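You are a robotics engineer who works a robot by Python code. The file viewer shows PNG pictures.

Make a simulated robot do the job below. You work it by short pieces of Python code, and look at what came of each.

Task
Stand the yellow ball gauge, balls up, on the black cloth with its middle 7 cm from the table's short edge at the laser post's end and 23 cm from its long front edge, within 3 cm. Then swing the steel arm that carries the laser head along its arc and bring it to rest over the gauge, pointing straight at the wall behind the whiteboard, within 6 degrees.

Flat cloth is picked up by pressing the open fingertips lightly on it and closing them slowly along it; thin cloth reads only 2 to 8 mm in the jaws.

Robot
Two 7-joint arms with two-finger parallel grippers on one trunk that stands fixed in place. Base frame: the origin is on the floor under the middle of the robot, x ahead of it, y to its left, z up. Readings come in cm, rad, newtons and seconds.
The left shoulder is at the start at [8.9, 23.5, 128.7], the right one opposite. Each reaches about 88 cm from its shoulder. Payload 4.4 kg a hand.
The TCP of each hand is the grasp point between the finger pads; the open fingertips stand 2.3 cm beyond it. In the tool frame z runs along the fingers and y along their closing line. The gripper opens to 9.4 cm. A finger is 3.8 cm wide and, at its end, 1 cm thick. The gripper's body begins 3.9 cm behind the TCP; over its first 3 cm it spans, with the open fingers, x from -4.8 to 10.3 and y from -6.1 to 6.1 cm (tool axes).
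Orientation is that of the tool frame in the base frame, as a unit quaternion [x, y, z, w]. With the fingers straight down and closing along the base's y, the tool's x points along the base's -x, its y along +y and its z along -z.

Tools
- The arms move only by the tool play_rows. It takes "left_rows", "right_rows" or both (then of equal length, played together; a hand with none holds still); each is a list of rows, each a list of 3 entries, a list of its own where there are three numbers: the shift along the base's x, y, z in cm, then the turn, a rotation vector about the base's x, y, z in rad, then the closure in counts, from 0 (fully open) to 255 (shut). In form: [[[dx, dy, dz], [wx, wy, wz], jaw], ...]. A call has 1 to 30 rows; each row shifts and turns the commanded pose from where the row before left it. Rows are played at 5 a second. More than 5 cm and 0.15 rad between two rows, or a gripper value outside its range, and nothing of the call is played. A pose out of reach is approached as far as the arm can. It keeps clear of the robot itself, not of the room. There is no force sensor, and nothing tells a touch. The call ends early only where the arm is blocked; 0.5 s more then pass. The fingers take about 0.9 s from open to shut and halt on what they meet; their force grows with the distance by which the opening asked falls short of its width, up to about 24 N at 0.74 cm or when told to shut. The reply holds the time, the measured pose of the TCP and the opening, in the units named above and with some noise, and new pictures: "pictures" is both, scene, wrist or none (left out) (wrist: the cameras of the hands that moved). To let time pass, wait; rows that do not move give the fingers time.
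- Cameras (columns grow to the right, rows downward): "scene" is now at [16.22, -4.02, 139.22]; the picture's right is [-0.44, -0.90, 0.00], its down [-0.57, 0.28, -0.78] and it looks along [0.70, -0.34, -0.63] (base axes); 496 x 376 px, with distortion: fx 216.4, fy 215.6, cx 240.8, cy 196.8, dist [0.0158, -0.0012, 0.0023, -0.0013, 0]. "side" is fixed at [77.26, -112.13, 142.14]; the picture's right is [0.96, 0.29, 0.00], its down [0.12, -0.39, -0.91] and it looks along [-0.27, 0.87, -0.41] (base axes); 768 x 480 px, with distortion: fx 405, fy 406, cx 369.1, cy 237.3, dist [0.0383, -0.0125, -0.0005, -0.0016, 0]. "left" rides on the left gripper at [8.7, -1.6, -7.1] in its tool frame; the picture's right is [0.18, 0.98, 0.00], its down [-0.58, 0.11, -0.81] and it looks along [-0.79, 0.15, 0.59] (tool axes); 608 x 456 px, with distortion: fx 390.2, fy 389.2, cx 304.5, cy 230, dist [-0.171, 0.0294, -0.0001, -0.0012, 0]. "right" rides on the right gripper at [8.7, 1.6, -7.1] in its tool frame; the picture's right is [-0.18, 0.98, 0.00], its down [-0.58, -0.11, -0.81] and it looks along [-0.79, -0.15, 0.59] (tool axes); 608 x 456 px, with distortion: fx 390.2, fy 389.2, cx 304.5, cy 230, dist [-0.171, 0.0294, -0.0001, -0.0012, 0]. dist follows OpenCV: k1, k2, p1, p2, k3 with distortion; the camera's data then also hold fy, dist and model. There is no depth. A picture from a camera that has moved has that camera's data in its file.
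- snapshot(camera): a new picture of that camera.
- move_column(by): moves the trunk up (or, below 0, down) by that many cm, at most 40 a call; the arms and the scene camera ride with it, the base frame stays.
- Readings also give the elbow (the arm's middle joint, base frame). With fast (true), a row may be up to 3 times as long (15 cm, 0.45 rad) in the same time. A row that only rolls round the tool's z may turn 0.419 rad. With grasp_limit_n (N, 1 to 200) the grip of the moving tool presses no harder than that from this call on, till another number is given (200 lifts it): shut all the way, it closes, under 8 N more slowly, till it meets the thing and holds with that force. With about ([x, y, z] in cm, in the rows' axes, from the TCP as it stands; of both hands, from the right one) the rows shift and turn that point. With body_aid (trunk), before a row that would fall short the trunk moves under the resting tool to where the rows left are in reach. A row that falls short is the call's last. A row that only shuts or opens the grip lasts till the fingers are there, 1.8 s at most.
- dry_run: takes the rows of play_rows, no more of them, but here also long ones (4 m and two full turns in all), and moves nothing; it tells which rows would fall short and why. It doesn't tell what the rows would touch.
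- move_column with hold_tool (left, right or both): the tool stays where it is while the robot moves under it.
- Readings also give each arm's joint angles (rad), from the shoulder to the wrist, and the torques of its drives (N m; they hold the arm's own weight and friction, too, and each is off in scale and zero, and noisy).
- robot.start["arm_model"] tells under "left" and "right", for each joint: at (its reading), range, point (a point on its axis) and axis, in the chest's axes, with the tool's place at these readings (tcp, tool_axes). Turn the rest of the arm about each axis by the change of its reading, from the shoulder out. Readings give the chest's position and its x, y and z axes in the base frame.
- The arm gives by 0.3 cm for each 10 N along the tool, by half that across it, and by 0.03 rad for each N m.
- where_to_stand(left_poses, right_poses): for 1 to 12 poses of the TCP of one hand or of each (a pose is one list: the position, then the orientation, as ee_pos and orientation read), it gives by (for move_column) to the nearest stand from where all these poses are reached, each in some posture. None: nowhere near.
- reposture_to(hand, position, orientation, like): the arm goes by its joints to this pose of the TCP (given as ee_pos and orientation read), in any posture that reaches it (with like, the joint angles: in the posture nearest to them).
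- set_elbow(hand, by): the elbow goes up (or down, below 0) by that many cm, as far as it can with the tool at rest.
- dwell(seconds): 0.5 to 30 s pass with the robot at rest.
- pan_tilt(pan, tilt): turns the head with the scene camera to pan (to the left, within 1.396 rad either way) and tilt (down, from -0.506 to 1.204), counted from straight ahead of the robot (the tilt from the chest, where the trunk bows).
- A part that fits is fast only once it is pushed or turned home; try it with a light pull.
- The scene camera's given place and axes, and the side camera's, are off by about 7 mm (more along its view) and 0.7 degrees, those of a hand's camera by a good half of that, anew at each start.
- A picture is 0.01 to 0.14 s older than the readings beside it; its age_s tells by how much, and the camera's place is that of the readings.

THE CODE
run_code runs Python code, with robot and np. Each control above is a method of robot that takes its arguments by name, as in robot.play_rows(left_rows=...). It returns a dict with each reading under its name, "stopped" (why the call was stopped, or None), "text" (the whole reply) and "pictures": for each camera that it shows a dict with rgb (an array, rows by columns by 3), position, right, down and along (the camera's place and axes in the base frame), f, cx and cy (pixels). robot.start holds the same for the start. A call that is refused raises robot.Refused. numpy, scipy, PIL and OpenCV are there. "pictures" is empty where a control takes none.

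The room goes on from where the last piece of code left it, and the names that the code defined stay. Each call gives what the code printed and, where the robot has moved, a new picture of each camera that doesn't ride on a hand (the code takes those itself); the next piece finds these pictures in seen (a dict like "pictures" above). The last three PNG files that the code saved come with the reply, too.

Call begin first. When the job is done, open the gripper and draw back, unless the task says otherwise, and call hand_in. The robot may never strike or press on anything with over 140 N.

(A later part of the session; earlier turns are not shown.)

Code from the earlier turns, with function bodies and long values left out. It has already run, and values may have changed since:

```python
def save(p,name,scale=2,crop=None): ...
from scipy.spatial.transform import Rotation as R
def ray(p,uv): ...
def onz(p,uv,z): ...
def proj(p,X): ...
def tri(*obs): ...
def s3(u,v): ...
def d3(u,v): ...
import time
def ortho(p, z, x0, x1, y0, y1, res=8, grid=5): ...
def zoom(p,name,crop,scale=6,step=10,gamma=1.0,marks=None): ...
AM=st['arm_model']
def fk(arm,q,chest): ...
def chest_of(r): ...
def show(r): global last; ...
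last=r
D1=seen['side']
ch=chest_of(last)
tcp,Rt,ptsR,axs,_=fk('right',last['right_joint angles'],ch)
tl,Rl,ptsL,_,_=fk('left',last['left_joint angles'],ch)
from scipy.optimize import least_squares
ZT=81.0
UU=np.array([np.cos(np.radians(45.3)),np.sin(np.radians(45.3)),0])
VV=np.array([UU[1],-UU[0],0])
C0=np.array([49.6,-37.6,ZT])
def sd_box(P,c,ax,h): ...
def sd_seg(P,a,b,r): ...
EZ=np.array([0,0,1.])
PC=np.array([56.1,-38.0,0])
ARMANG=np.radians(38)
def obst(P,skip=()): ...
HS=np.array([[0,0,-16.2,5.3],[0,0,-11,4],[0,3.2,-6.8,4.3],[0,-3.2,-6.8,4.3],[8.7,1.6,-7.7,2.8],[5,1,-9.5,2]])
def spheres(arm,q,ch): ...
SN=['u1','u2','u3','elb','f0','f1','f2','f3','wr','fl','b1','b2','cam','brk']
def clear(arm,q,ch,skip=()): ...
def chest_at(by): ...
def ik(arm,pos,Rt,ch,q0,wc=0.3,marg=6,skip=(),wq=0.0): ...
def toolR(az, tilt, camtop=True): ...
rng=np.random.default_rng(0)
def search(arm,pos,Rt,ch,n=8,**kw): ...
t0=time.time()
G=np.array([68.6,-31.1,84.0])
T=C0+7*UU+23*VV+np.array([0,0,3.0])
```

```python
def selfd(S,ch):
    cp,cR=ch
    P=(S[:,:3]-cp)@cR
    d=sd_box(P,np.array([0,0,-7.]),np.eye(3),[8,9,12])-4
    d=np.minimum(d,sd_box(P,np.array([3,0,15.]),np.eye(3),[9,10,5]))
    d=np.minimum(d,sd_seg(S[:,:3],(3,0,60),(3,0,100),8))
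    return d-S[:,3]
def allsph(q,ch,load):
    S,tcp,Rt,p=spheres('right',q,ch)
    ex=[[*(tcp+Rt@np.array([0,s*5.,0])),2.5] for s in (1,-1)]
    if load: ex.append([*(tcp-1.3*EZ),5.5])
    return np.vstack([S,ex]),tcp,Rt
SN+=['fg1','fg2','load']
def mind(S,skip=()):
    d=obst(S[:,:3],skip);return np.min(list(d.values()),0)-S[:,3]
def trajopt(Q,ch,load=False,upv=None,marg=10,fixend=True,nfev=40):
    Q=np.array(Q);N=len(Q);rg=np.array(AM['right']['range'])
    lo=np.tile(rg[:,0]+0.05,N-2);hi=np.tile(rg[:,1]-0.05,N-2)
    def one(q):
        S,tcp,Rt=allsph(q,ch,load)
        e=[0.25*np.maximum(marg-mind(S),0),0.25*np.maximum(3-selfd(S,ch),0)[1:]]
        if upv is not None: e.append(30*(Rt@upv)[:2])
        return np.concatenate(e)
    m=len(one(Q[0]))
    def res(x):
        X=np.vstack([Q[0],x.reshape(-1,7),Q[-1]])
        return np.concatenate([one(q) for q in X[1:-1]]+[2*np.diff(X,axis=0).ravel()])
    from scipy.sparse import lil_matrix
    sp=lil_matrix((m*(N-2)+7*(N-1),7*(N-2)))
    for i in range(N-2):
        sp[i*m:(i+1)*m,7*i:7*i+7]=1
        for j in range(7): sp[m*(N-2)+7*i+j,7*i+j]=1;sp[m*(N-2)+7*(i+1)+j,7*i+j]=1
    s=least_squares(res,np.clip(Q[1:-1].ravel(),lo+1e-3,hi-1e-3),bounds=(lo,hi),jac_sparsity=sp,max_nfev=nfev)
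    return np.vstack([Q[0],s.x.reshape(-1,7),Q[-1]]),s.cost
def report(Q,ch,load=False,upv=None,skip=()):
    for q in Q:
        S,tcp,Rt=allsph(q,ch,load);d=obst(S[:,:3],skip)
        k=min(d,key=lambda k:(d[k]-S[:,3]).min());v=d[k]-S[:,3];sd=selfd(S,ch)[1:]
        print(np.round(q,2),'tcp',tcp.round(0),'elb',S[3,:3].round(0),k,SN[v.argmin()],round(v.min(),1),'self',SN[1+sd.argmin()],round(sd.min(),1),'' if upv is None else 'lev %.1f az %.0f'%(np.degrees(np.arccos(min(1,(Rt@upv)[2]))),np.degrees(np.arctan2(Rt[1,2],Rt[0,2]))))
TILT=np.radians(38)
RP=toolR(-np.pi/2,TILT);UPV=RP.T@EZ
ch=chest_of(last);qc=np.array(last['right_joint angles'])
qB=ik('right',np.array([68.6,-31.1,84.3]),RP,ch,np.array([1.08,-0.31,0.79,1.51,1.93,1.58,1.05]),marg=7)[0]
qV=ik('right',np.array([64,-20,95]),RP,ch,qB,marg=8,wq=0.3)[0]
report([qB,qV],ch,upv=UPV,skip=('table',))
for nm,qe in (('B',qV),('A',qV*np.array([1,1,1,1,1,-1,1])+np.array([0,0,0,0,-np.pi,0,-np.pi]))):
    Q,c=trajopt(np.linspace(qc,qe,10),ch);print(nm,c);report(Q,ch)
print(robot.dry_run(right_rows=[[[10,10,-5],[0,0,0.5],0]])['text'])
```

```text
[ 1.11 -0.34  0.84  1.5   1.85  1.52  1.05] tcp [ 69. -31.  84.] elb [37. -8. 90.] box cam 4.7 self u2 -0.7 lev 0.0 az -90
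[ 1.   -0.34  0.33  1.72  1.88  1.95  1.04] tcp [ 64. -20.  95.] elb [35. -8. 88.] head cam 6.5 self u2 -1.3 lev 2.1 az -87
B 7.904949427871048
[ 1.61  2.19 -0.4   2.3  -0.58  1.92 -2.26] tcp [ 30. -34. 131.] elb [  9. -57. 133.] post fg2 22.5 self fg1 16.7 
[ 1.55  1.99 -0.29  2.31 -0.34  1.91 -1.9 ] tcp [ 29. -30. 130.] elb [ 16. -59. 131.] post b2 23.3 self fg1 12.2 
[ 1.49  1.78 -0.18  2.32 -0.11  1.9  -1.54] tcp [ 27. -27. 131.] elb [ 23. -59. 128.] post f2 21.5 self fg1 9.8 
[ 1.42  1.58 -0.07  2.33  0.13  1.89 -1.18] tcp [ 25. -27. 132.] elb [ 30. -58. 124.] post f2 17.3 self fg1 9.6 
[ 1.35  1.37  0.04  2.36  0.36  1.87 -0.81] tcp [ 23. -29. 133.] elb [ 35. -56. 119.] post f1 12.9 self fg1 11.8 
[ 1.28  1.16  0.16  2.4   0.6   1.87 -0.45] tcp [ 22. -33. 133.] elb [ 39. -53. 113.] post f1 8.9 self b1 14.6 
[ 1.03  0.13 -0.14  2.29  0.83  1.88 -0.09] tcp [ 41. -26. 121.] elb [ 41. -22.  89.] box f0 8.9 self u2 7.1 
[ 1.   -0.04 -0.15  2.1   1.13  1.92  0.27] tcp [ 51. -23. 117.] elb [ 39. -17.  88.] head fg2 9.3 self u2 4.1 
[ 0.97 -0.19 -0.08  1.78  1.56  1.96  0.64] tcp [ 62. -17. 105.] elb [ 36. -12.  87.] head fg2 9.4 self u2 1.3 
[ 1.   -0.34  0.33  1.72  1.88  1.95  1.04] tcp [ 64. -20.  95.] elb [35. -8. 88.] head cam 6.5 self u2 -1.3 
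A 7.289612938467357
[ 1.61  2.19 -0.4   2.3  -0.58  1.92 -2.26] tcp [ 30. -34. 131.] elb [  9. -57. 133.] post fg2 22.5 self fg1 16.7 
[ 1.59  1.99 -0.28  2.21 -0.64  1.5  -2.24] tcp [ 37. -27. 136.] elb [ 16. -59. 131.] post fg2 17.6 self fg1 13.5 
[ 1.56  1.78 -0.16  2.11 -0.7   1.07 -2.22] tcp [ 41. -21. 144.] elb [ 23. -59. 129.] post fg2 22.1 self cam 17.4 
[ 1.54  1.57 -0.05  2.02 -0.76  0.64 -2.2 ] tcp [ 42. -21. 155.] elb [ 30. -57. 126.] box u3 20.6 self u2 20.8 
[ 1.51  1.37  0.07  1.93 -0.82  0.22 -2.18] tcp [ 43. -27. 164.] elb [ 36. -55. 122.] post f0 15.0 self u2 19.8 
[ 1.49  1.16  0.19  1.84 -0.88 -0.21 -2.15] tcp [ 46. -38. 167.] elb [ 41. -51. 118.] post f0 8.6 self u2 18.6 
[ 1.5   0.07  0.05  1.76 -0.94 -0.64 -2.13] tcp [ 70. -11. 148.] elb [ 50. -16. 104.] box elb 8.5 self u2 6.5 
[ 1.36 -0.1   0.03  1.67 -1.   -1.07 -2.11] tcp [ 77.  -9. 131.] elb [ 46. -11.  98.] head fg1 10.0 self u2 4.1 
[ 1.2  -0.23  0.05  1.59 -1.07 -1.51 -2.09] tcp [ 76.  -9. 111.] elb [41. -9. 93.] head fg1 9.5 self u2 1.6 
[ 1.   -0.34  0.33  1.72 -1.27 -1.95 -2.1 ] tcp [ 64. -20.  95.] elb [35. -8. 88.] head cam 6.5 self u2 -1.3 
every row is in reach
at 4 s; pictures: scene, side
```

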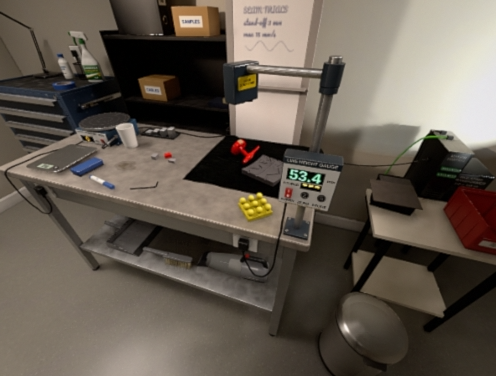

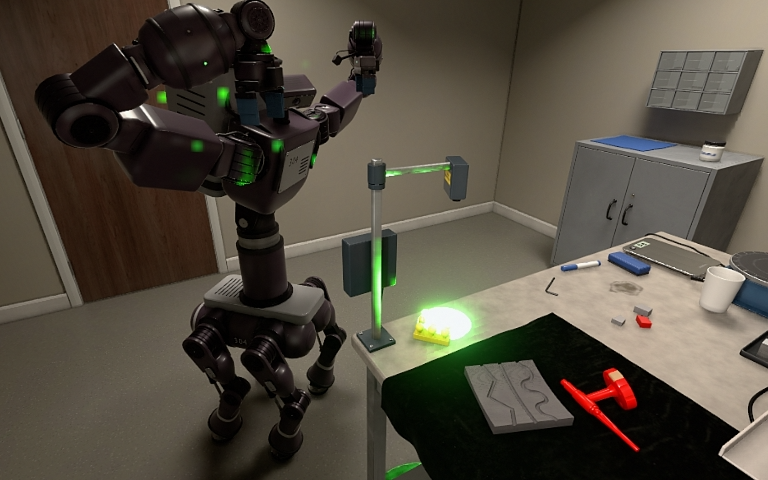

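```python
def ik_sw(pos,Rt,ch,sw,q0):
    # sw: elbow angle about shoulder-wrist line; 0=down, +90deg=inward(left), 180=up, -90=outward
    rg=np.array(AM['right']['range']);lo=rg[:,0]+0.01;hi=rg[:,1]-0.01
    def res(q):
        tcp,Rq,p,_,_=fk('right',q,ch)
        return np.concatenate([(tcp-pos),R.from_matrix(Rq@Rt.T).as_rotvec()*20,[10*((swiv(p)-sw+np.pi)%(2*np.pi)-np.pi)]])
    s=least_squares(res,np.clip(q0,lo+1e-3,hi-1e-3),bounds=(lo,hi),max_nfev=80)
    return s.x,np.linalg.norm(s.fun)
def swiv(p):
    a=p[5]-p[1];a/=np.linalg.norm(a);d=-EZ+a[2]*a;d/=np.linalg.norm(d);l=np.cross(a,d);e=p[3]-p[1]
    return np.arctan2(e@l,e@d)
for by,tl_ in [(-4,45),(-10,38),(-10,48),(-16,45)]:
    ch_=chest_at(by);Rp=toolR(-np.pi/2,np.radians(tl_));print('==',by,tl_)
    q=qB.copy()
    for sw in list(range(-20,200,20)):
        q,e=ik_sw(np.array([68.6,-31.1,84.3]),Rp,ch_,np.radians(sw),q if sw>-20 else np.array([0.9,0.4,-0.2,1.5,2.5,1.5,1.0]))
        S,tcp,Rt=allsph(q,ch_,False);d=mind(S,('table',));sd=selfd(S,ch_)
        print(sw,round(e,2),q.round(2),S[3,:3].round(0),'arm',SN[d[:9].argmin()],d[:9].min().round(1),'hand',d[9:].min().round(1),'tab',(obst(S[:,:3])['table']-S[:,3])[:9].min().round(1),'self',sd[:4].round(1))
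```

```text
== -4 45
-20 0.0 [ 0.79  0.22 -0.15  1.17  2.67  1.88  1.66] [ 35. -28.  93.] arm f2 -0.2 hand 4.8 tab 6.6 self [ 5.2  7.9 10.9 19.5]
0 0.0 [0.79 0.04 0.14 1.17 2.34 1.76 1.49] [ 34. -22.  92.] arm f2 2.4 hand 4.8 tab 7.2 self [ 2.9  4.6  6.9 15.9]
20 0.0 [ 0.84 -0.14  0.46  1.18  2.04  1.6   1.38] [ 34. -16.  93.] arm f2 5.0 hand 4.8 tab 7.9 self [ 0.6  1.6  3.7 13.1]
40 0.0 [ 0.96 -0.29  0.82  1.18  1.76  1.4   1.31] [ 35. -11.  96.] arm f3 6.9 hand 4.8 tab 9.1 self [-1.4 -0.5  1.9 12. ]
60 0.0 [ 1.15 -0.39  1.23  1.19  1.48  1.2   1.3 ] [ 37.  -7. 100.] arm f3 8.2 hand 4.8 tab 9.5 self [-2.7 -1.4  1.9 12.8]
80 0.58 [ 1.4  -0.39  1.7   1.16  1.15  1.01  1.37] [ 40.  -5. 106.] arm f3 9.0 hand 5.3 tab 9.4 self [-2.8 -0.6  3.4 14.8]
100 0.0 [ 1.61 -0.35  2.12  1.19  0.8   0.82  1.5 ] [ 42.  -4. 112.] arm f3 9.4 hand 4.8 tab 9.5 self [-2.8 -0.   4.4 16. ]
120 0.0 [ 1.77 -0.22  2.51  1.18  0.34  0.71  1.75] [ 44.  -6. 117.] arm f2 8.8 hand 4.8 tab 9.5 self [-1.8  1.3  5.8 17.7]
140 2.97 [ 1.77 -0.19  2.56  1.15  0.25  0.73  1.81] [ 45.  -7. 117.] arm f2 8.3 hand 5.2 tab 9.2 self [-1.4  1.8  6.2 18.2]
160 6.42 [ 1.76 -0.18  2.56  1.11  0.23  0.77  1.82] [ 45.  -8. 117.] arm f2 8.2 hand 5.7 tab 9.0 self [-1.2  2.   6.5 18.5]
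180 9.86 [ 1.74 -0.16  2.56  1.06  0.21  0.81  1.84] [ 45.  -8. 116.] arm f2 8.2 hand 6.2 tab 8.7 self [-1.   2.3  6.8 18.7]
== -10 38
-20 1.62 [ 0.84  0.24 -0.02  1.5   2.66  2.    1.49] [ 36. -29.  85.] arm f2 -0.7 hand 4.7 tab 3.7 self [ 5.4  8.4 11.6 20.7]
0 0.0 [0.87 0.07 0.18 1.5  2.42 1.96 1.32] [ 36. -23.  85.] arm f2 1.5 hand 4.7 tab 4.7 self [ 3.3  5.6  8.4 17.7]
20 0.0 [ 0.94 -0.14  0.47  1.5   2.12  1.77  1.16] [ 36. -15.  86.] arm f2 4.5 hand 4.7 tab 6.4 self [ 0.5  2.   4.6 14.4]
40 0.0 [ 1.09 -0.33  0.81  1.51  1.87  1.54  1.05] [37. -9. 90.] arm f3 6.7 hand 4.7 tab 8.1 self [-1.9 -0.6  2.5 13.3]
60 1.56 [ 1.28 -0.39  1.12  1.46  1.69  1.4   1.03] [39. -6. 94.] arm f3 7.6 hand 5.4 tab 8.9 self [-2.7 -0.9  2.8 14.1]
80 2.27 [ 1.73 -0.39  1.87  1.43  1.27  1.02  1.07] [ 44.  -2. 105.] arm f3 8.9 hand 5.6 tab 10.9 self [-3.7 -1.   3.4 15. ]
100 0.0 [ 1.92 -0.39  2.18  1.51  1.08  0.79  1.13] [ 44.  -0. 110.] arm f3 9.6 hand 4.7 tab 10.8 self [-4.6 -1.9  2.4 13.7]
120 0.0 [ 2.11 -0.22  2.55  1.5   0.64  0.6   1.39] [ 47.  -3. 117.] arm f3 7.8 hand 4.7 tab 10.8 self [-3.7 -1.4  2.8 14.2]
140 3.42 [ 2.1  -0.2   2.56  1.48  0.61  0.62  1.41] [ 47.  -3. 117.] arm f3 7.5 hand 5.1 tab 10.7 self [-3.4 -1.2  3.  14.5]
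160 6.87 [ 2.1  -0.19  2.56  1.45  0.59  0.65  1.42] [ 48.  -4. 117.] arm f2 7.2 hand 5.6 tab 10.7 self [-3.2 -1.   3.3 14.8]
180 10.33 [ 2.09 -0.18  2.56  1.43  0.57  0.67  1.43] [ 48.  -4. 117.] arm f2 6.9 hand 5.8 tab 10.7 self [-3.  -0.8  3.5 15.1]
== -10 48
-20 1.14 [ 0.84  0.23 -0.07  1.46  2.49  2.    1.47] [ 36. -28.  85.] arm f2 1.1 hand 4.9 tab 3.3 self [ 5.2  8.2 11.4 20.4]
0 0.0 [0.86 0.05 0.14 1.46 2.24 1.91 1.32] [ 36. -22.  84.] arm f2 3.4 hand 4.9 tab 4.4 self [ 3.   5.2  7.9 17. ]
20 0.0 [ 0.92 -0.16  0.43  1.46  1.96  1.7   1.2 ] [ 35. -15.  86.] arm f2 6.3 hand 4.9 tab 5.9 self [ 0.3  1.6  4.  13.8]
40 0.0 [ 1.07 -0.35  0.78  1.47  1.71  1.46  1.13] [36. -8. 89.] arm f3 8.2 hand 4.9 tab 7.4 self [-2.1 -1.   1.9 12.6]
60 2.05 [ 1.22 -0.39  1.04  1.41  1.56  1.36  1.14] [38. -6. 93.] arm f3 8.9 hand 6.0 tab 7.7 self [-2.7 -1.1  2.4 13.7]
80 2.98 [ 1.73 -0.39  1.91  1.36  1.01  0.97  1.29] [ 44.  -2. 105.] arm f3 10.5 hand 5.5 tab 8.8 self [-3.7 -1.   3.4 15. ]
100 0.55 [ 1.92 -0.39  2.22  1.46  0.77  0.75  1.4 ] [ 44.  -0. 110.] arm f3 11.0 hand 5.1 tab 8.9 self [-4.6 -1.9  2.4 13.7]
120 0.0 [ 2.08 -0.25  2.55  1.47  0.32  0.62  1.7 ] [ 46.  -2. 116.] arm f3 10.2 hand 4.9 tab 8.8 self [-3.9 -1.3  2.7 14.1]
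140 3.44 [ 2.07 -0.24  2.56  1.44  0.31  0.65  1.71] [ 47.  -3. 116.] arm f2 10.0 hand 5.4 tab 8.7 self [-3.7 -1.1  3.  14.5]
160 6.9 [ 2.06 -0.23  2.56  1.41  0.29  0.68  1.72] [ 47.  -3. 116.] arm f2 9.7 hand 5.8 tab 8.6 self [-3.5 -0.9  3.3 14.8]
180 10.35 [ 2.05 -0.21  2.56  1.38  0.28  0.7   1.73] [ 47.  -4. 115.] arm f2 9.5 hand 6.3 tab 8.5 self [-3.3 -0.6  3.5 15.1]
== -16 45
-20 3.47 [0.94 0.14 0.1  1.71 2.29 2.   1.2 ] [ 38. -24.  77.] arm f1 2.6 hand 4.6 tab 1.3 self [ 4.1  7.  10.3 20. ]
0 0.74 [0.99 0.04 0.21 1.69 2.17 2.   1.12] [ 39. -21.  78.] arm f2 4.6 hand 4.7 tab 2.3 self [ 2.9  5.5  8.7 18.6]
20 0.0 [ 1.06 -0.15  0.44  1.69  1.95  1.82  1.  ] [ 39. -14.  79.] arm f3 6.7 hand 4.8 tab 4.2 self [ 0.4  2.4  5.5 16. ]
40 0.0 [ 1.22 -0.36  0.77  1.7   1.72  1.56  0.93] [39. -6. 84.] arm f3 8.5 hand 4.8 tab 6.3 self [-2.3 -0.6  2.9 14.2]
60 2.58 [ 1.35 -0.39  0.95  1.65  1.64  1.49  0.93] [41. -5. 86.] arm f3 8.8 hand 5.8 tab 6.5 self [-2.8 -0.7  3.2 14.6]
80 3.66 [ 2.09 -0.39  2.08  1.62  1.03  0.88  1.08] [ 47.   1. 105.] arm f3 10.7 hand 5.7 tab 9.9 self [-5.6 -3.1  1.1 11.6]
100 0.83 [ 2.22 -0.39  2.28  1.69  0.88  0.72  1.18] [ 46.   3. 109.] arm wr 10.7 hand 5.0 tab 9.6 self [-6.2 -4.1 -0.7  9.6]
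120 0.13 [ 2.37 -0.26  2.56  1.7   0.5   0.57  1.46] [ 48.   1. 115.] arm f3 10.1 hand 4.8 tab 9.5 self [-4.9 -5.1 -1.6  8.6]
140 3.57 [ 2.36 -0.24  2.56  1.67  0.48  0.59  1.46] [ 48.  -0. 115.] arm f3 9.7 hand 5.2 tab 9.6 self [-4.7 -4.9 -1.3  8.9]
160 7.02 [ 2.36 -0.22  2.56  1.65  0.47  0.61  1.46] [ 48.  -1. 115.] arm f3 9.2 hand 5.7 tab 9.7 self [-4.4 -4.7 -1.1  9.2]
180 10.46 [ 2.36 -0.2   2.56  1.63  0.46  0.63  1.47] [ 49.  -1. 115.] arm f3 8.8 hand 6.1 tab 9.8 self [-4.2 -4.5 -0.9  9.5]
at 4 s; pictures: none, as the robot has not moved
```

```python
TILT=np.radians(45);UPV=toolR(0,TILT).T@EZ
def dense(Q,ch,load=False,upv=None,n=8,skip=()):
    for a,b in zip(Q[:-1],Q[1:]):
        best=(99,);sb=99;lev=0
        for t in np.linspace(0,1,n+1):
            q=a+(b-a)*t;S,tcp,Rt=allsph(q,ch,load);d=obst(S[:,:3],skip)
            for k in d:
                v=d[k]-S[:,3]
                if v.min()<best[0]: best=(round(float(v.min()),1),k,SN[v.argmin()],round(float(t),2))
            sb=min(sb,selfd(S,ch)[1:].min())
            if upv is not None: lev=max(lev,np.degrees(np.arccos(min(1,(Rt@upv)[2]))))
        print(b.round(2),'tcp',tcp.round(0),'elb',S[3,:3].round(0),best,'self %.1f lev %.0f'%(sb,lev))
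def chain(keys,ch,q):
    out=[]
    for k in keys:
        pos,az,tl,sw=k
        q,e=ik_sw(np.array(pos,float),toolR(np.radians(az),np.radians(tl)),ch,np.radians(sw),q)
        if e>0.05: print('miss',k,round(e,2))
        out.append(q)
    return np.array(out)
ch6=chest_at(-6);ch0=chest_at(4)
qA=np.array([0.86,-0.16,0.46,1.3,-1.15,-1.62,-1.85])
Qp=chain([((68.6,-31.1,84.3),-90,45,24),((68.6,-30,91),-90,45,24),((66,-22,92),-90,45,18),((58,-16,92),-85,45,10),((50,-16,93),-75,45,0)],ch6,qA)
dense(np.vstack([Qp[:1],Qp]),ch6,True,UPV,skip=('table',))
print('trunk +4')
Qt=chain([((50,-16,100),-75,45,0),((40,-22,98),-60,45,-10),((36,-32,98),-45,45,-20),((36,-44,98),-30,45,-30),((40,-56,98),-15,45,-45),((48,-62,98),-5,45,-70)],ch0,Qp[-1])
dense(np.vstack([Qt[:1],Qt]),ch0,True,UPV)
```

```text
miss ((58, -16, 92), -85, 45, 10) 0.86
miss ((50, -16, 93), -75, 45, 0) 2.24
[ 0.88 -0.18  0.52  1.29 -1.16 -1.6  -1.85] tcp [ 69. -31.  84.] elb [ 35. -15.  91.] (4.8, 'box', 'cam', 1.0) self 1.0 lev 0
[ 0.94 -0.21  0.5   1.41 -1.21 -1.7  -1.97] tcp [ 69. -30.  91.] elb [ 36. -13.  93.] (3.3, 'box', 'fg1', 1.0) self 0.9 lev 0
[ 0.87 -0.24  0.27  1.47 -1.17 -1.89 -1.89] tcp [ 66. -22.  92.] elb [ 34. -12.  91.] (3.3, 'box', 'fg1', 0.0) self -0.2 lev 0
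[ 0.64 -0.29 -0.04  1.73 -1.17 -2.   -1.93] tcp [ 58. -16.  92.] elb [ 27. -11.  88.] (7.0, 'box', 'fg1', 0.0) self -2.3 lev 1
[ 0.4  -0.23 -0.28  2.05 -1.16 -2.   -2.09] tcp [ 50. -16.  93.] elb [ 19. -14.  84.] (8.7, 'box', 'load', 0.25) self -2.3 lev 2
trunk +4
miss ((50, -16, 100), -75, 45, 0) 0.81
miss ((40, -22, 98), -60, 45, -10) 0.15
miss ((40, -56, 98), -15, 45, -45) 0.06
miss ((48, -62, 98), -5, 45, -70) 0.63
[ 0.27 -0.17 -0.29  1.78 -0.97 -2.   -1.92] tcp [ 50. -16. 100.] elb [ 18. -16.  96.] (10.0, 'box', 'load', 0.0) self -0.7 lev 1
[-0.    0.14 -0.48  2.19 -0.72 -2.   -1.98] tcp [ 40. -22.  98.] elb [  8. -28.  93.] (9.3, 'box', 'load', 0.25) self -0.7 lev 1
[-0.24  0.33 -0.26  2.4  -0.42 -1.71 -2.2 ] tcp [ 36. -32.  98.] elb [ -1. -36.  94.] (8.4, 'box', 'load', 1.0) self 5.7 lev 1
[-0.37  0.35  0.2   2.35  0.08 -1.36 -2.65] tcp [ 36. -44.  98.] elb [ -6. -38.  96.] (6.2, 'box', 'load', 0.5) self 9.2 lev 2
[-0.33  0.62  0.39  2.02  0.61 -1.11 -2.99] tcp [ 40. -56.  98.] elb [ -4. -47. 101.] (7.1, 'box', 'fg2', 0.12) self 9.4 lev 2
[-0.2   1.07  0.08  1.67  0.96 -0.76 -2.99] tcp [ 48. -62.  98.] elb [  2. -57. 112.] (9.8, 'box', 'fg2', 0.38) self 14.2 lev 0
at 4 s; pictures: none, as the robot has not moved
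```

```python
r=robot.move_column(by=14);show(r);ch=chest_of(r);print(ch,chest_at(4))
qc=np.array(r['right_joint angles'])
Q=np.array([qc,[0.9,1.5,-0.4,2.3,-0.6,0.6,-2.1],[0.35,0.9,-0.4,2.35,-0.6,-0.7,-2.1],[0.05,0.3,-0.45,2.25,-0.7,-1.6,-2.0]])
dense(Q,ch)
```

```text
stopped None; clock 6.8; right_ee_pos [30.87, -34.0, 144.71]; right_orientation [-0.002, 1.0, -0.001, -0.002]; right_gripper_width 9.36; right_joint angles [1.375, 1.777, -0.487, 2.19, -0.784, 2.011, -2.114]; right_elbow [13.2, -58.78, 144.26]; left_ee_pos [33.43, 29.85, 144.6]; chest position [3.55, -0.03, 130.07]; 
(array([  3.55,  -0.03, 130.07]), array([[ 1.   ,  0.   ,  0.019],
       [ 0.   ,  1.   ,  0.   ],
       [-0.019,  0.   ,  1.   ]])) (array([  1.944,   0.   , 129.94 ]), array([[ 0.999, -0.   , -0.043],
       [ 0.   ,  1.   , -0.   ],
       [ 0.043,  0.   ,  0.999]]))
[ 0.9  1.5 -0.4  2.3 -0.6  0.6 -2.1] tcp [ 41. -16. 141.] elb [ 21. -59. 134.] (20.3, 'post', 'f3', 1.0) self 16.4 lev 0
[ 0.35  0.9  -0.4   2.35 -0.6  -0.7  -2.1 ] tcp [ 53. -22. 127.] elb [ 19. -52. 108.] (8.0, 'post', 'b1', 1.0) self 16.9 lev 0
[ 0.05  0.3  -0.45  2.25 -0.7  -1.6  -2.  ] tcp [ 47. -25. 102.] elb [ 10. -34.  94.] (3.5, 'box', 'fg1', 0.75) self 8.9 lev 0
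at 7 s; pictures: scene, side
```

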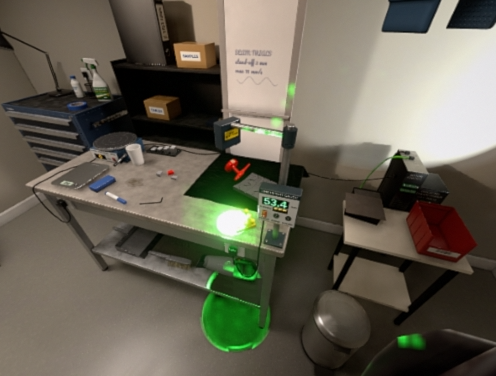

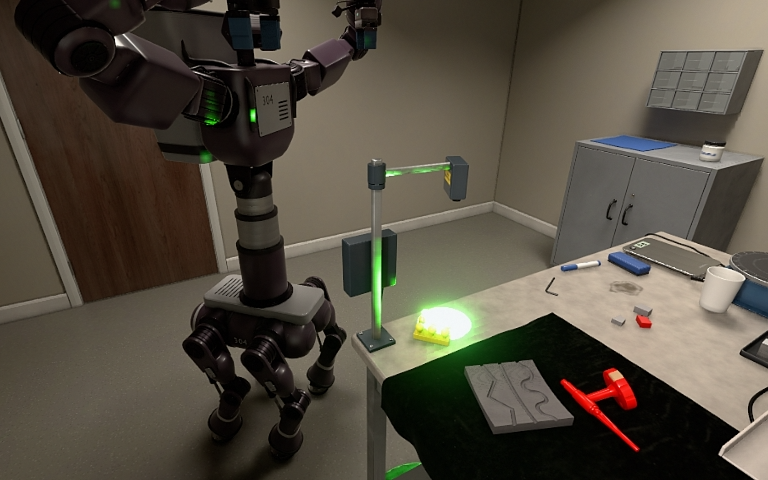

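```python
Q=np.array([qc,[1.05,1.55,-0.55,2.25,-0.6,0.7,-2.1],[0.6,1.05,-0.7,2.25,-0.6,-0.4,-2.1],[0.3,0.55,-0.7,2.2,-0.65,-1.2,-2.1],[0.12,0.15,-0.6,2.1,-0.7,-1.8,-2.1]])
dense(Q,ch)
def hop(q):
    ch=chest_of(last);tcp,Rt,_,_,_=fk('right',q,ch)
    r=robot.reposture_to(hand='right',position=tcp.round(2).tolist(),orientation=R.from_matrix(Rt).as_quat().tolist(),like=[float(v) for v in q])
    show(r);print('  asked',np.round(q,2),tcp.round(1));return r
r=hop(Q[1]);print(r['text'])
```

```text
[ 1.05  1.55 -0.55  2.25 -0.6   0.7  -2.1 ] tcp [ 42. -17. 141.] elb [ 21. -59. 137.] (21.0, 'post', 'b2', 1.0) self 17.3 lev 0
[ 0.6   1.05 -0.7   2.25 -0.6  -0.4  -2.1 ] tcp [ 54. -14. 124.] elb [ 25. -54. 116.] (8.2, 'post', 'f3', 0.75) self 18.0 lev 0
[ 0.3   0.55 -0.7   2.2  -0.65 -1.2  -2.1 ] tcp [ 53. -15. 108.] elb [ 19. -42.  99.] (8.2, 'box', 'fg1', 1.0) self 13.2 lev 0
[ 0.12  0.15 -0.6   2.1  -0.7  -1.8  -2.1 ] tcp [ 46. -16.  97.] elb [ 12. -28.  93.] (8.0, 'box', 'fg1', 0.12) self 5.9 lev 0
stopped None; clock 9.5; right_ee_pos [42.24, -16.73, 141.03]; right_orientation [0.096, 0.811, 0.577, 0.014]; right_gripper_width 9.36; right_joint angles [1.152, 1.6, -0.689, 2.255, -0.508, 0.663, -2.194]; right_elbow [19.65, -58.82, 139.05]; left_ee_pos [33.13, 29.81, 144.7]; chest position [3.47, -0.04, 130.22]; 
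  asked [ 1.05  1.55 -0.55  2.25 -0.6   0.7  -2.1 ] [ 42.3 -16.7 140.9]
clock: 9.5
left_ee_pos: [33.13, 29.81, 144.7]
left_orientation: [-0.271, 0.962, 0.001, 0.0]
left_gripper_width: 9.43
left_joint angles: [1.518, 1.59, -0.599, 2.18, -0.815, 2.012, -1.393]
left_joint torques: [10.81, 3.71, 5.45, -4.31, 0.01, -0.05, 0.04]
left_elbow: [19.89, 57.11, 144.15]
right_ee_pos: [42.24, -16.73, 141.03]
right_orientation: [0.096, 0.811, 0.577, 0.014]
right_gripper_width: 9.36
right_joint angles: [1.152, 1.6, -0.689, 2.255, -0.508, 0.663, -2.194]
right_joint torques: [11.58, 7.26, 9.8, -3.51, 0.29, -0.83, -0.02]
right_elbow: [19.65, -58.82, 139.05]
trunk travel left (down, up): [-30.8, 8.0]
chest position: [3.47, -0.04, 130.22]
chest axes: [[0.9999, 0.0, -0.0173], [0.0, 1.0, 0.0], [0.0173, 0.0, 0.9999]]
head pan, tilt: [-0.454, 0.684]
at 10 s; pictures: scene, side
```

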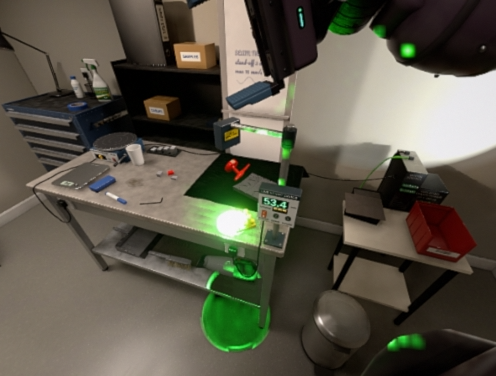

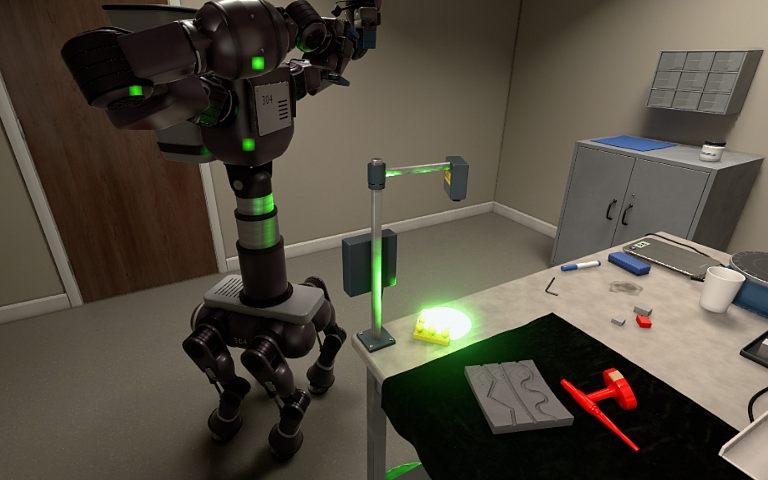

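```python
qc=np.array(last['right_joint angles']);ch=chest_of(last)
Q=np.array([qc,[0.85,1.25,-0.85,2.3,-0.55,0.0,-2.15],[0.55,0.9,-0.9,2.3,-0.6,-0.7,-2.1],[0.3,0.5,-0.82,2.25,-0.65,-1.25,-2.1],[0.12,0.18,-0.68,2.12,-0.7,-1.75,-2.1]])
dense(Q,ch)
r=hop(Q[1]);r=hop(Q[2])
```

```text
[ 0.85  1.25 -0.85  2.3  -0.55  0.   -2.15] tcp [ 48. -10. 128.] elb [ 26. -56. 126.] (9.4, 'post', 'f3', 1.0) self 18.1 lev 0
[ 0.55  0.9  -0.9   2.3  -0.6  -0.7  -2.1 ] tcp [ 51. -10. 116.] elb [ 25. -51. 110.] (9.3, 'post', 'f3', 0.12) self 18.1 lev 0
[ 0.3   0.5  -0.82  2.25 -0.65 -1.25 -2.1 ] tcp [ 49. -10. 107.] elb [ 19. -40.  98.] (10.4, 'box', 'f1', 0.0) self 10.7 lev 0
[ 0.12  0.18 -0.68  2.12 -0.7  -1.75 -2.1 ] tcp [ 45. -13.  98.] elb [ 12. -29.  93.] (13.7, 'box', 'fg1', 0.38) self 6.5 lev 0
stopped None; clock 11.2; right_ee_pos [48.22, -10.44, 127.64]; right_orientation [0.318, 0.611, 0.722, -0.07]; right_gripper_width 9.36; right_joint angles [0.838, 1.243, -0.836, 2.295, -0.555, 0.01, -2.15]; right_elbow [26.07, -56.41, 125.18]; left_ee_pos [33.14, 29.8, 144.69]; chest position [3.48, -0.04, 130.22]; 
  asked [ 0.85  1.25 -0.85  2.3  -0.55  0.   -2.15] [ 48.3 -10.4 127.6]
stopped None; clock 13.4; right_ee_pos [50.72, -9.46, 115.81]; right_orientation [0.582, 0.321, 0.746, -0.052]; right_gripper_width 9.36; right_joint angles [0.956, 1.063, -1.365, 2.318, -0.749, -0.951, -1.695]; right_elbow [31.08, -51.57, 121.77]; left_ee_pos [33.26, 29.76, 144.67]; chest position [3.51, 0.1, 129.93]; 
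  asked [ 0.55  0.9  -0.9   2.3  -0.6  -0.7  -2.1 ] [ 50.7  -9.5 115.9]
at 13 s; pictures: scene, side
```

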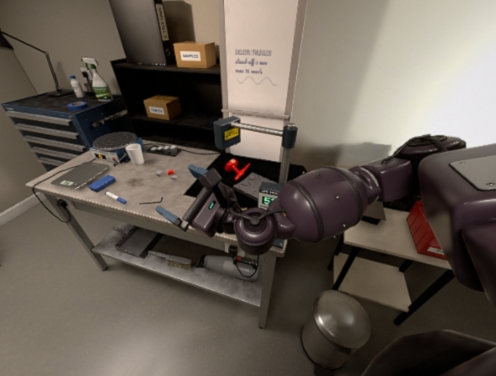

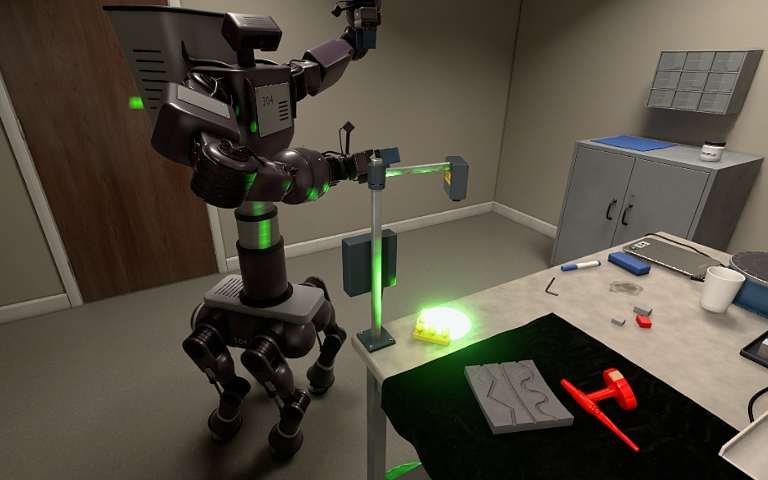

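```python
def state(load=False,skip=()):
    q=np.array(last['right_joint angles']);ch=chest_of(last)
    S,tcp,Rt=allsph(q,ch,load);d=obst(S[:,:3],skip)
    out=sorted([(round(float((v-S[:,3]).min()),1),k,SN[int((v-S[:,3]).argmin())]) for k,v in d.items()])[:4]
    print('  swivel %.0f'%np.degrees(swiv(fk('right',q,ch)[2])),out,'self',selfd(S,ch)[1:].min().round(1))
state()
r=robot.set_elbow(hand='right',by=-15);show(r);state();print(r['text'][:300])
```

```text
swivel -91 [(10.1, 'box', 'f1'), (11.7, 'post', 'f1'), (13.4, 'rod', 'f1'), (15.5, 'head', 'fg1')] self 18.3
stopped None; clock 14.9; right_ee_pos [50.69, -9.49, 115.83]; right_orientation [0.582, 0.322, 0.745, -0.052]; right_gripper_width 9.36; right_joint angles [0.466, 0.831, -0.785, 2.302, -0.489, -0.642, -2.274]; right_elbow [22.86, -49.03, 107.23]; left_ee_pos [33.21, 29.75, 144.71]; chest position [3.45, -0.04, 130.01]; 
  swivel -61 [(11.0, 'box', 'f2'), (15.4, 'head', 'fg1'), (15.9, 'post', 'f2'), (18.2, 'rod', 'fg1')] self 17.3
clock: 14.9
left_ee_pos: [33.21, 29.75, 144.71]
left_orientation: [-0.271, 0.962, 0.001, 0.0]
left_gripper_width: 9.43
left_joint angles: [1.524, 1.588, -0.597, 2.176, -0.812, 2.018, -1.389]
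left_joint torques: [10.88, 3.87, 5.55, -4.07, 0.0, -0.04, 0.02]
left_elbow: [20.08, 57.28, 144.12]
right_ee_
at 15 s; pictures: scene, side
```

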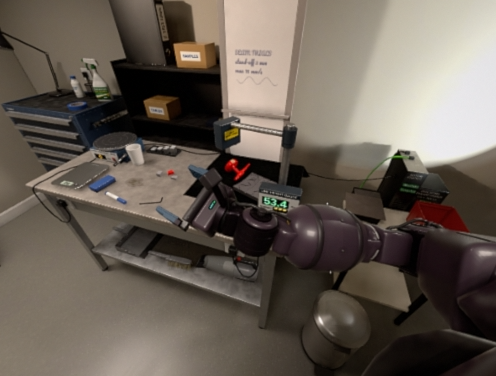

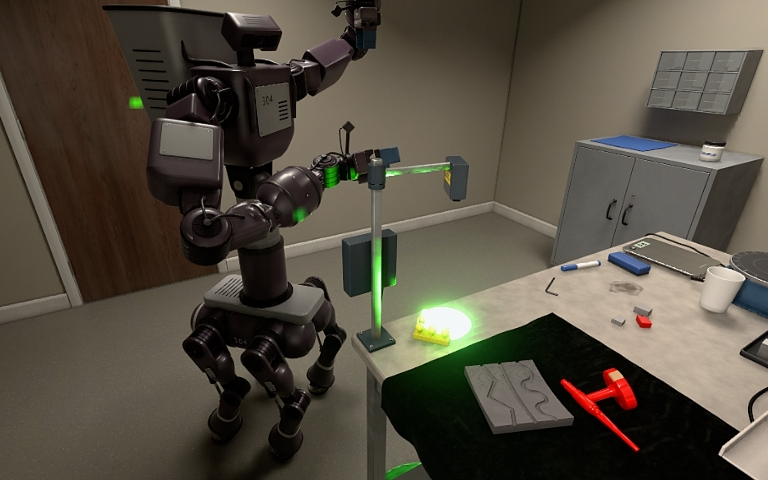

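```python
JAW=0
def cur():
    return np.array(last['right_ee_pos']),R.from_quat(last['right_orientation']).as_matrix()
def mkrows(pos,Rt,step=2.0,astep=0.08,jaw=None,p0=None,R0_=None):
    if p0 is None: p0,R0_=cur()
    dp=np.array(pos,float)-p0;w=R.from_matrix(Rt@R0_.T).as_rotvec() if Rt is not None else np.zeros(3)
    n=int(max(1,np.ceil(np.linalg.norm(dp)/step),np.ceil(np.linalg.norm(w)/astep)))
    return [[(dp/n).tolist(),(w/n).tolist(),JAW if jaw is None else jaw]]*n
def goto(pos,Rt=None,step=2.0,astep=0.08,pictures='none',load=False,skip=(),**kw):
    rows=mkrows(pos,Rt,step,astep)
    d=robot.dry_run(right_rows=rows)['text']
    if 'every row is in reach' not in d:
        print('DRY:',d);return None
    r=robot.play_rows(right_rows=rows,pictures=pictures,**kw);show(r);state(load,skip);return r
r=robot.set_elbow(hand='right',by=-9);show(r);state()
r=goto([48,-10,108],toolR(np.radians(0),np.radians(65)))
```

```text
stopped None; clock 16.2; right_ee_pos [50.65, -9.52, 115.93]; right_orientation [0.582, 0.321, 0.745, -0.051]; right_gripper_width 9.36; right_joint angles [0.237, 0.529, -0.489, 2.292, -0.033, -0.531, -2.979]; right_elbow [16.84, -41.29, 98.36]; left_ee_pos [33.21, 29.78, 144.68]; chest position [3.45, -0.02, 130.02]; 
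  swivel -37 [(14.1, 'box', 'f2'), (15.5, 'head', 'fg1'), (17.0, 'side', 'elb'), (17.8, 'post', 'b1')] self 12.9
stopped None; clock 19.0; right_ee_pos [48.04, -9.9, 108.01]; right_orientation [0.842, -0.001, 0.539, 0.001]; right_gripper_width 9.36; right_joint angles [0.169, 0.187, -0.571, 2.321, -0.424, -1.401, -2.557]; right_elbow [13.89, -29.4, 93.74]; left_ee_pos [33.23, 29.77, 144.67]; chest position [3.46, -0.03, 130.01]; 
  swivel -15 [(15.1, 'box', 'fg1'), (19.7, 'head', 'fg1'), (19.8, 'side', 'elb'), (20.6, 'post', 'fg1')] self 6.6
at 19 s; pictures: scene, side
```

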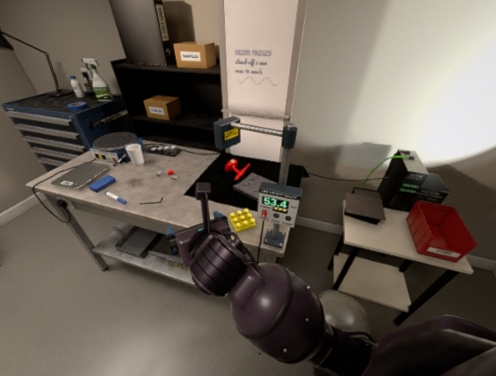

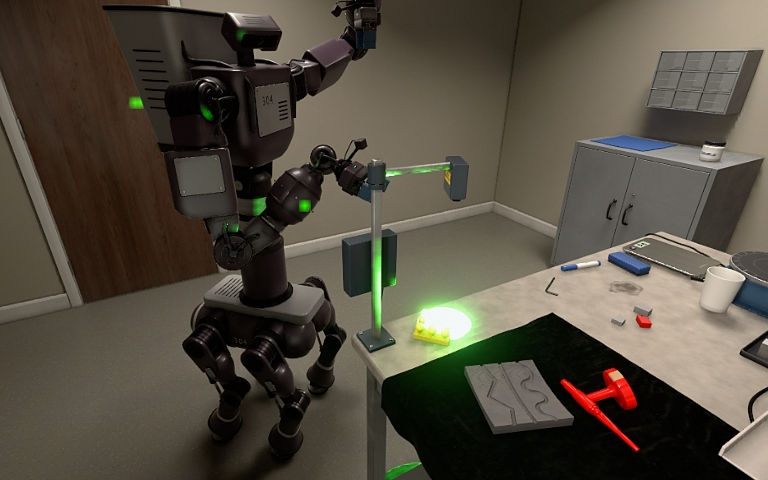

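```python
def sim(q,targets,ch,n=20):
    q=np.array(q,float);rg=np.array(AM['right']['range']);out=[q.copy()]
    for pos,Rt in targets:
        p0,R0_,_,_,_=fk('right',q,ch);w=R.from_matrix(Rt@R0_.T).as_rotvec()
        for t in np.linspace(0,1,n+1)[1:]:
            pt=p0+(np.array(pos)-p0)*t;Rtt=R.from_rotvec(w*t).as_matrix()@R0_
            for it in range(3):
                tcp,Rq,p,ax,_=fk('right',q,ch)
                J=np.vstack([np.cross(ax,tcp-p).T/100,ax.T]);e=np.r_[(pt-tcp)/100,R.from_matrix(Rtt@Rq.T).as_rotvec()]
                dq=np.linalg.pinv(J)@e;bad=((q+dq)<rg[:,0])|((q+dq)>rg[:,1])
                if bad.any():
                    J[:,bad]=0;dq=J.T@np.linalg.solve(J@J.T+1e-5*np.eye(6),e)
                q=np.clip(q+dq,rg[:,0],rg[:,1])
            out.append(q.copy())
    return np.array(out)
ch=chest_of(last)
print(sim([0.237, 0.529, -0.489, 2.292, -0.033, -0.531, -2.979],[([48,-10,108],toolR(0,np.radians(65)))],ch)[-1])
def pred(targets,ch=None,q=None,load=False,skip=()):
    ch=ch or chest_of(last);q=np.array(last['right_joint angles']) if q is None else q
    Qs=sim(q,targets,ch)
    for i in range(len(targets)):
        best=(99,)
        for qq in Qs[i*20:(i+1)*20+1]:
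            S,tcp,Rt=allsph(qq,ch,load);d=obst(S[:,:3],skip)
            for k in d:
                v=d[k]-S[:,3]
                if v.min()<best[0]: best=(round(float(v.min()),1),k,SN[v.argmin()])
        print(qq.round(2),tcp.round(1),'sw %.0f'%np.degrees(swiv(fk('right',qq,ch)[2])),best,'self %.1f'%selfd(S,ch)[1:].min())
    return Qs[-1]
tr=lambda az,tl=45:toolR(np.radians(az),np.radians(tl))
for by in (4,-3,-6):
  print(by);pred([([56,-13,98],tr(-30,55)),([64,-18,94],tr(-65,50)),([68.6,-24,91],tr(-90)),([68.6,-31.1,88],tr(-90)),([68.6,-31.1,84.3],tr(-90))],ch=chest_at(by) if by<4 else None,skip=('table',))
```

```text
[ 0.047 -0.035 -0.457  2.317 -0.453 -1.288 -2.814]
4
[ 0.25 -0.   -0.43  1.86 -0.7  -1.48 -2.25] [ 56. -13.  98.] sw -6 (10.8, 'box', 'fg1') self 2.7
[ 0.54 -0.11 -0.14  1.32 -0.86 -1.65 -1.83] [ 64. -18.  94.] sw -0 (8.0, 'box', 'fg1') self 0.7
[ 0.82 -0.06  0.12  0.81 -0.82 -1.69 -1.45] [ 68.6 -24.   91. ] sw 2 (7.0, 'box', 'fg1') self 3.0
[ 0.79  0.03  0.15  0.77 -0.78 -1.58 -1.47] [ 68.6 -31.1  88. ] sw -0 (2.4, 'box', 'f2') self 4.5
[ 0.83  0.04  0.16  0.57 -0.78 -1.47 -1.36] [ 68.6 -31.1  84.3] sw -1 (2.4, 'box', 'f2') self 4.9
-3
[ 0.39 -0.02 -0.4   2.07 -0.72 -1.67 -2.4 ] [ 56. -13.  98.] sw -5 (10.8, 'box', 'fg1') self 2.3
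[ 0.64 -0.11 -0.12  1.59 -0.92 -1.81 -2.02] [ 64. -18.  94.] sw 1 (8.0, 'box', 'fg1') self 1.1
[ 0.85 -0.08  0.14  1.21 -0.91 -1.88 -1.68] [ 68.6 -24.   91. ] sw 5 (7.0, 'box', 'fg1') self 2.8
[ 0.79  0.01  0.19  1.2  -0.86 -1.77 -1.71] [ 68.6 -31.1  88. ] sw 3 (2.8, 'box', 'f2') self 4.1
[ 0.78  0.01  0.2   1.11 -0.85 -1.7  -1.64] [ 68.6 -31.1  84.3] sw 3 (2.8, 'box', 'f2') self 4.0
-6
[ 0.48 -0.03 -0.38  2.16 -0.75 -1.75 -2.48] [ 56. -13.  98.] sw -4 (10.8, 'box', 'fg1') self 2.1
[ 0.71 -0.11 -0.11  1.71 -0.95 -1.87 -2.1 ] [ 64. -18.  94.] sw 1 (8.0, 'box', 'fg1') self 1.4
[ 0.89 -0.08  0.15  1.36 -0.96 -1.95 -1.79] [ 68.6 -24.   91. ] sw 6 (7.0, 'box', 'fg1') self 3.0
[ 0.84  0.    0.21  1.36 -0.9  -1.85 -1.81] [ 68.6 -31.1  88. ] sw 4 (3.0, 'box', 'f2') self 4.2
[ 0.81 -0.    0.22  1.29 -0.89 -1.78 -1.74] [ 68.6 -31.1  84.3] sw 5 (3.0, 'box', 'f2') self 4.0
at 19 s; pictures: none, as the robot has not moved
```

```python
r=goto([56,-11,99],tr(-30,55))
r=goto([65,-15,95],tr(-65,50),pictures='wrist')
save(r['pictures']['right'],'a.png',2)
```

```text
stopped None; clock 20.9; right_ee_pos [56.07, -11.13, 98.92]; right_orientation [0.856, -0.231, 0.447, 0.12]; right_gripper_width 9.36; right_joint angles [0.272, -0.03, -0.449, 1.847, -0.721, -1.517, -2.243]; right_elbow [17.61, -21.27, 94.35]; left_ee_pos [33.23, 29.75, 144.68]; chest position [3.47, -0.04, 129.98]; 
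  swivel -5 [(12.6, 'box', 'fg1'), (15.5, 'cable', 'fg1'), (15.6, 'head', 'cam'), (18.9, 'post', 'fg1')] self 2.2
stopped None; clock 23.0; right_ee_pos [65.0, -14.86, 95.08]; right_orientation [0.764, -0.487, 0.357, 0.228]; right_gripper_width 9.36; right_joint angles [0.609, -0.131, -0.169, 1.246, -0.853, -1.686, -1.785]; right_elbow [28.23, -16.94, 100.5]; left_ee_pos [33.21, 29.77, 144.68]; chest position [3.45, -0.03, 130.0]; 
  swivel -2 [(9.1, 'head', 'cam'), (11.3, 'box', 'fg1'), (11.9, 'table', 'fg2'), (13.6, 'cable', 'fg1')] self 0.6
at 23 s; pictures: scene, side, a.png
```

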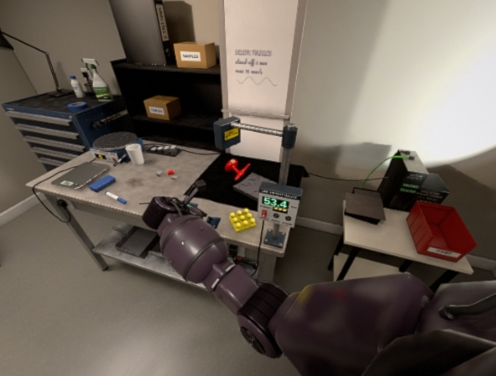

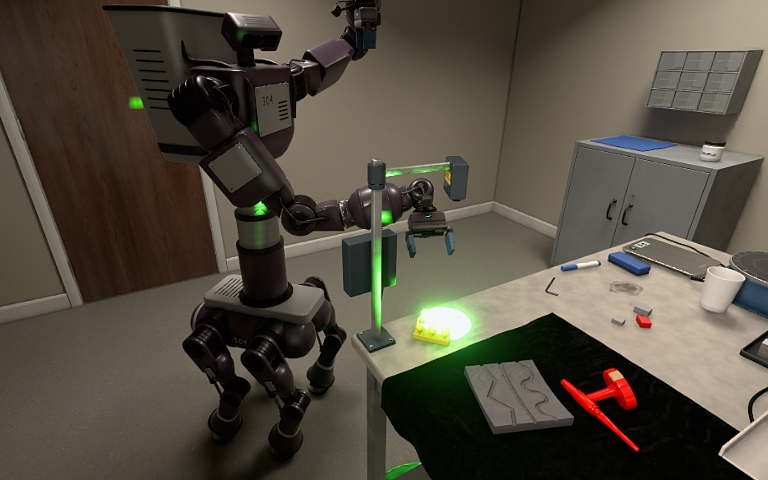

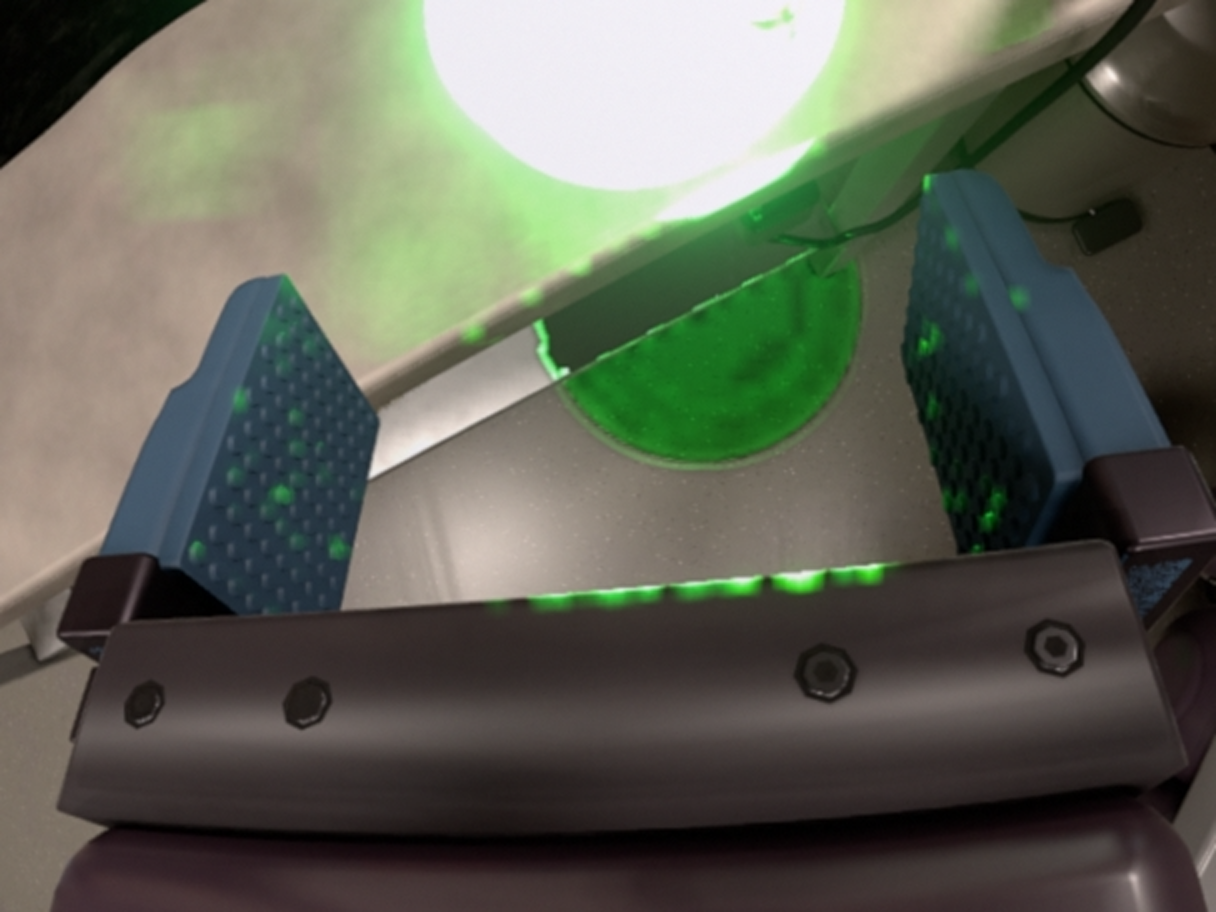

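```python
r=robot.move_column(by=-8,hold_tool='right');show(r);state()
r=goto([68.6,-20,92],tr(-85,47),pictures='wrist')
if r: save(r['pictures']['right'],'a.png',2)
```

```text
stopped None; clock 24.9; right_ee_pos [65.2, -14.89, 95.12]; right_orientation [0.765, -0.485, 0.358, 0.226]; right_gripper_width 9.36; right_joint angles [0.719, -0.113, -0.164, 1.541, -0.899, -1.874, -1.988]; right_elbow [30.54, -16.36, 91.26]; left_ee_pos [33.28, 29.74, 136.78]; chest position [6.8, 0.01, 121.98]; 
  swivel -2 [(9.0, 'head', 'cam'), (11.3, 'box', 'fg1'), (12.0, 'table', 'fg2'), (13.7, 'cable', 'fg1')] self 1.4
stopped None; clock 26.4; right_ee_pos [68.54, -19.95, 92.0]; right_orientation [0.678, -0.619, 0.292, 0.269]; right_gripper_width 9.36; right_joint angles [0.857, -0.115, 0.077, 1.241, -0.944, -1.895, -1.735]; right_elbow [34.74, -16.3, 94.59]; left_ee_pos [33.13, 29.75, 136.75]; chest position [6.74, 0.02, 121.98]; 
  swivel 4 [(8.0, 'head', 'cam'), (8.4, 'table', 'fg2'), (9.6, 'box', 'fg1'), (11.5, 'cable', 'fg1')] self 2.1
at 26 s; pictures: scene, side, a.png
```

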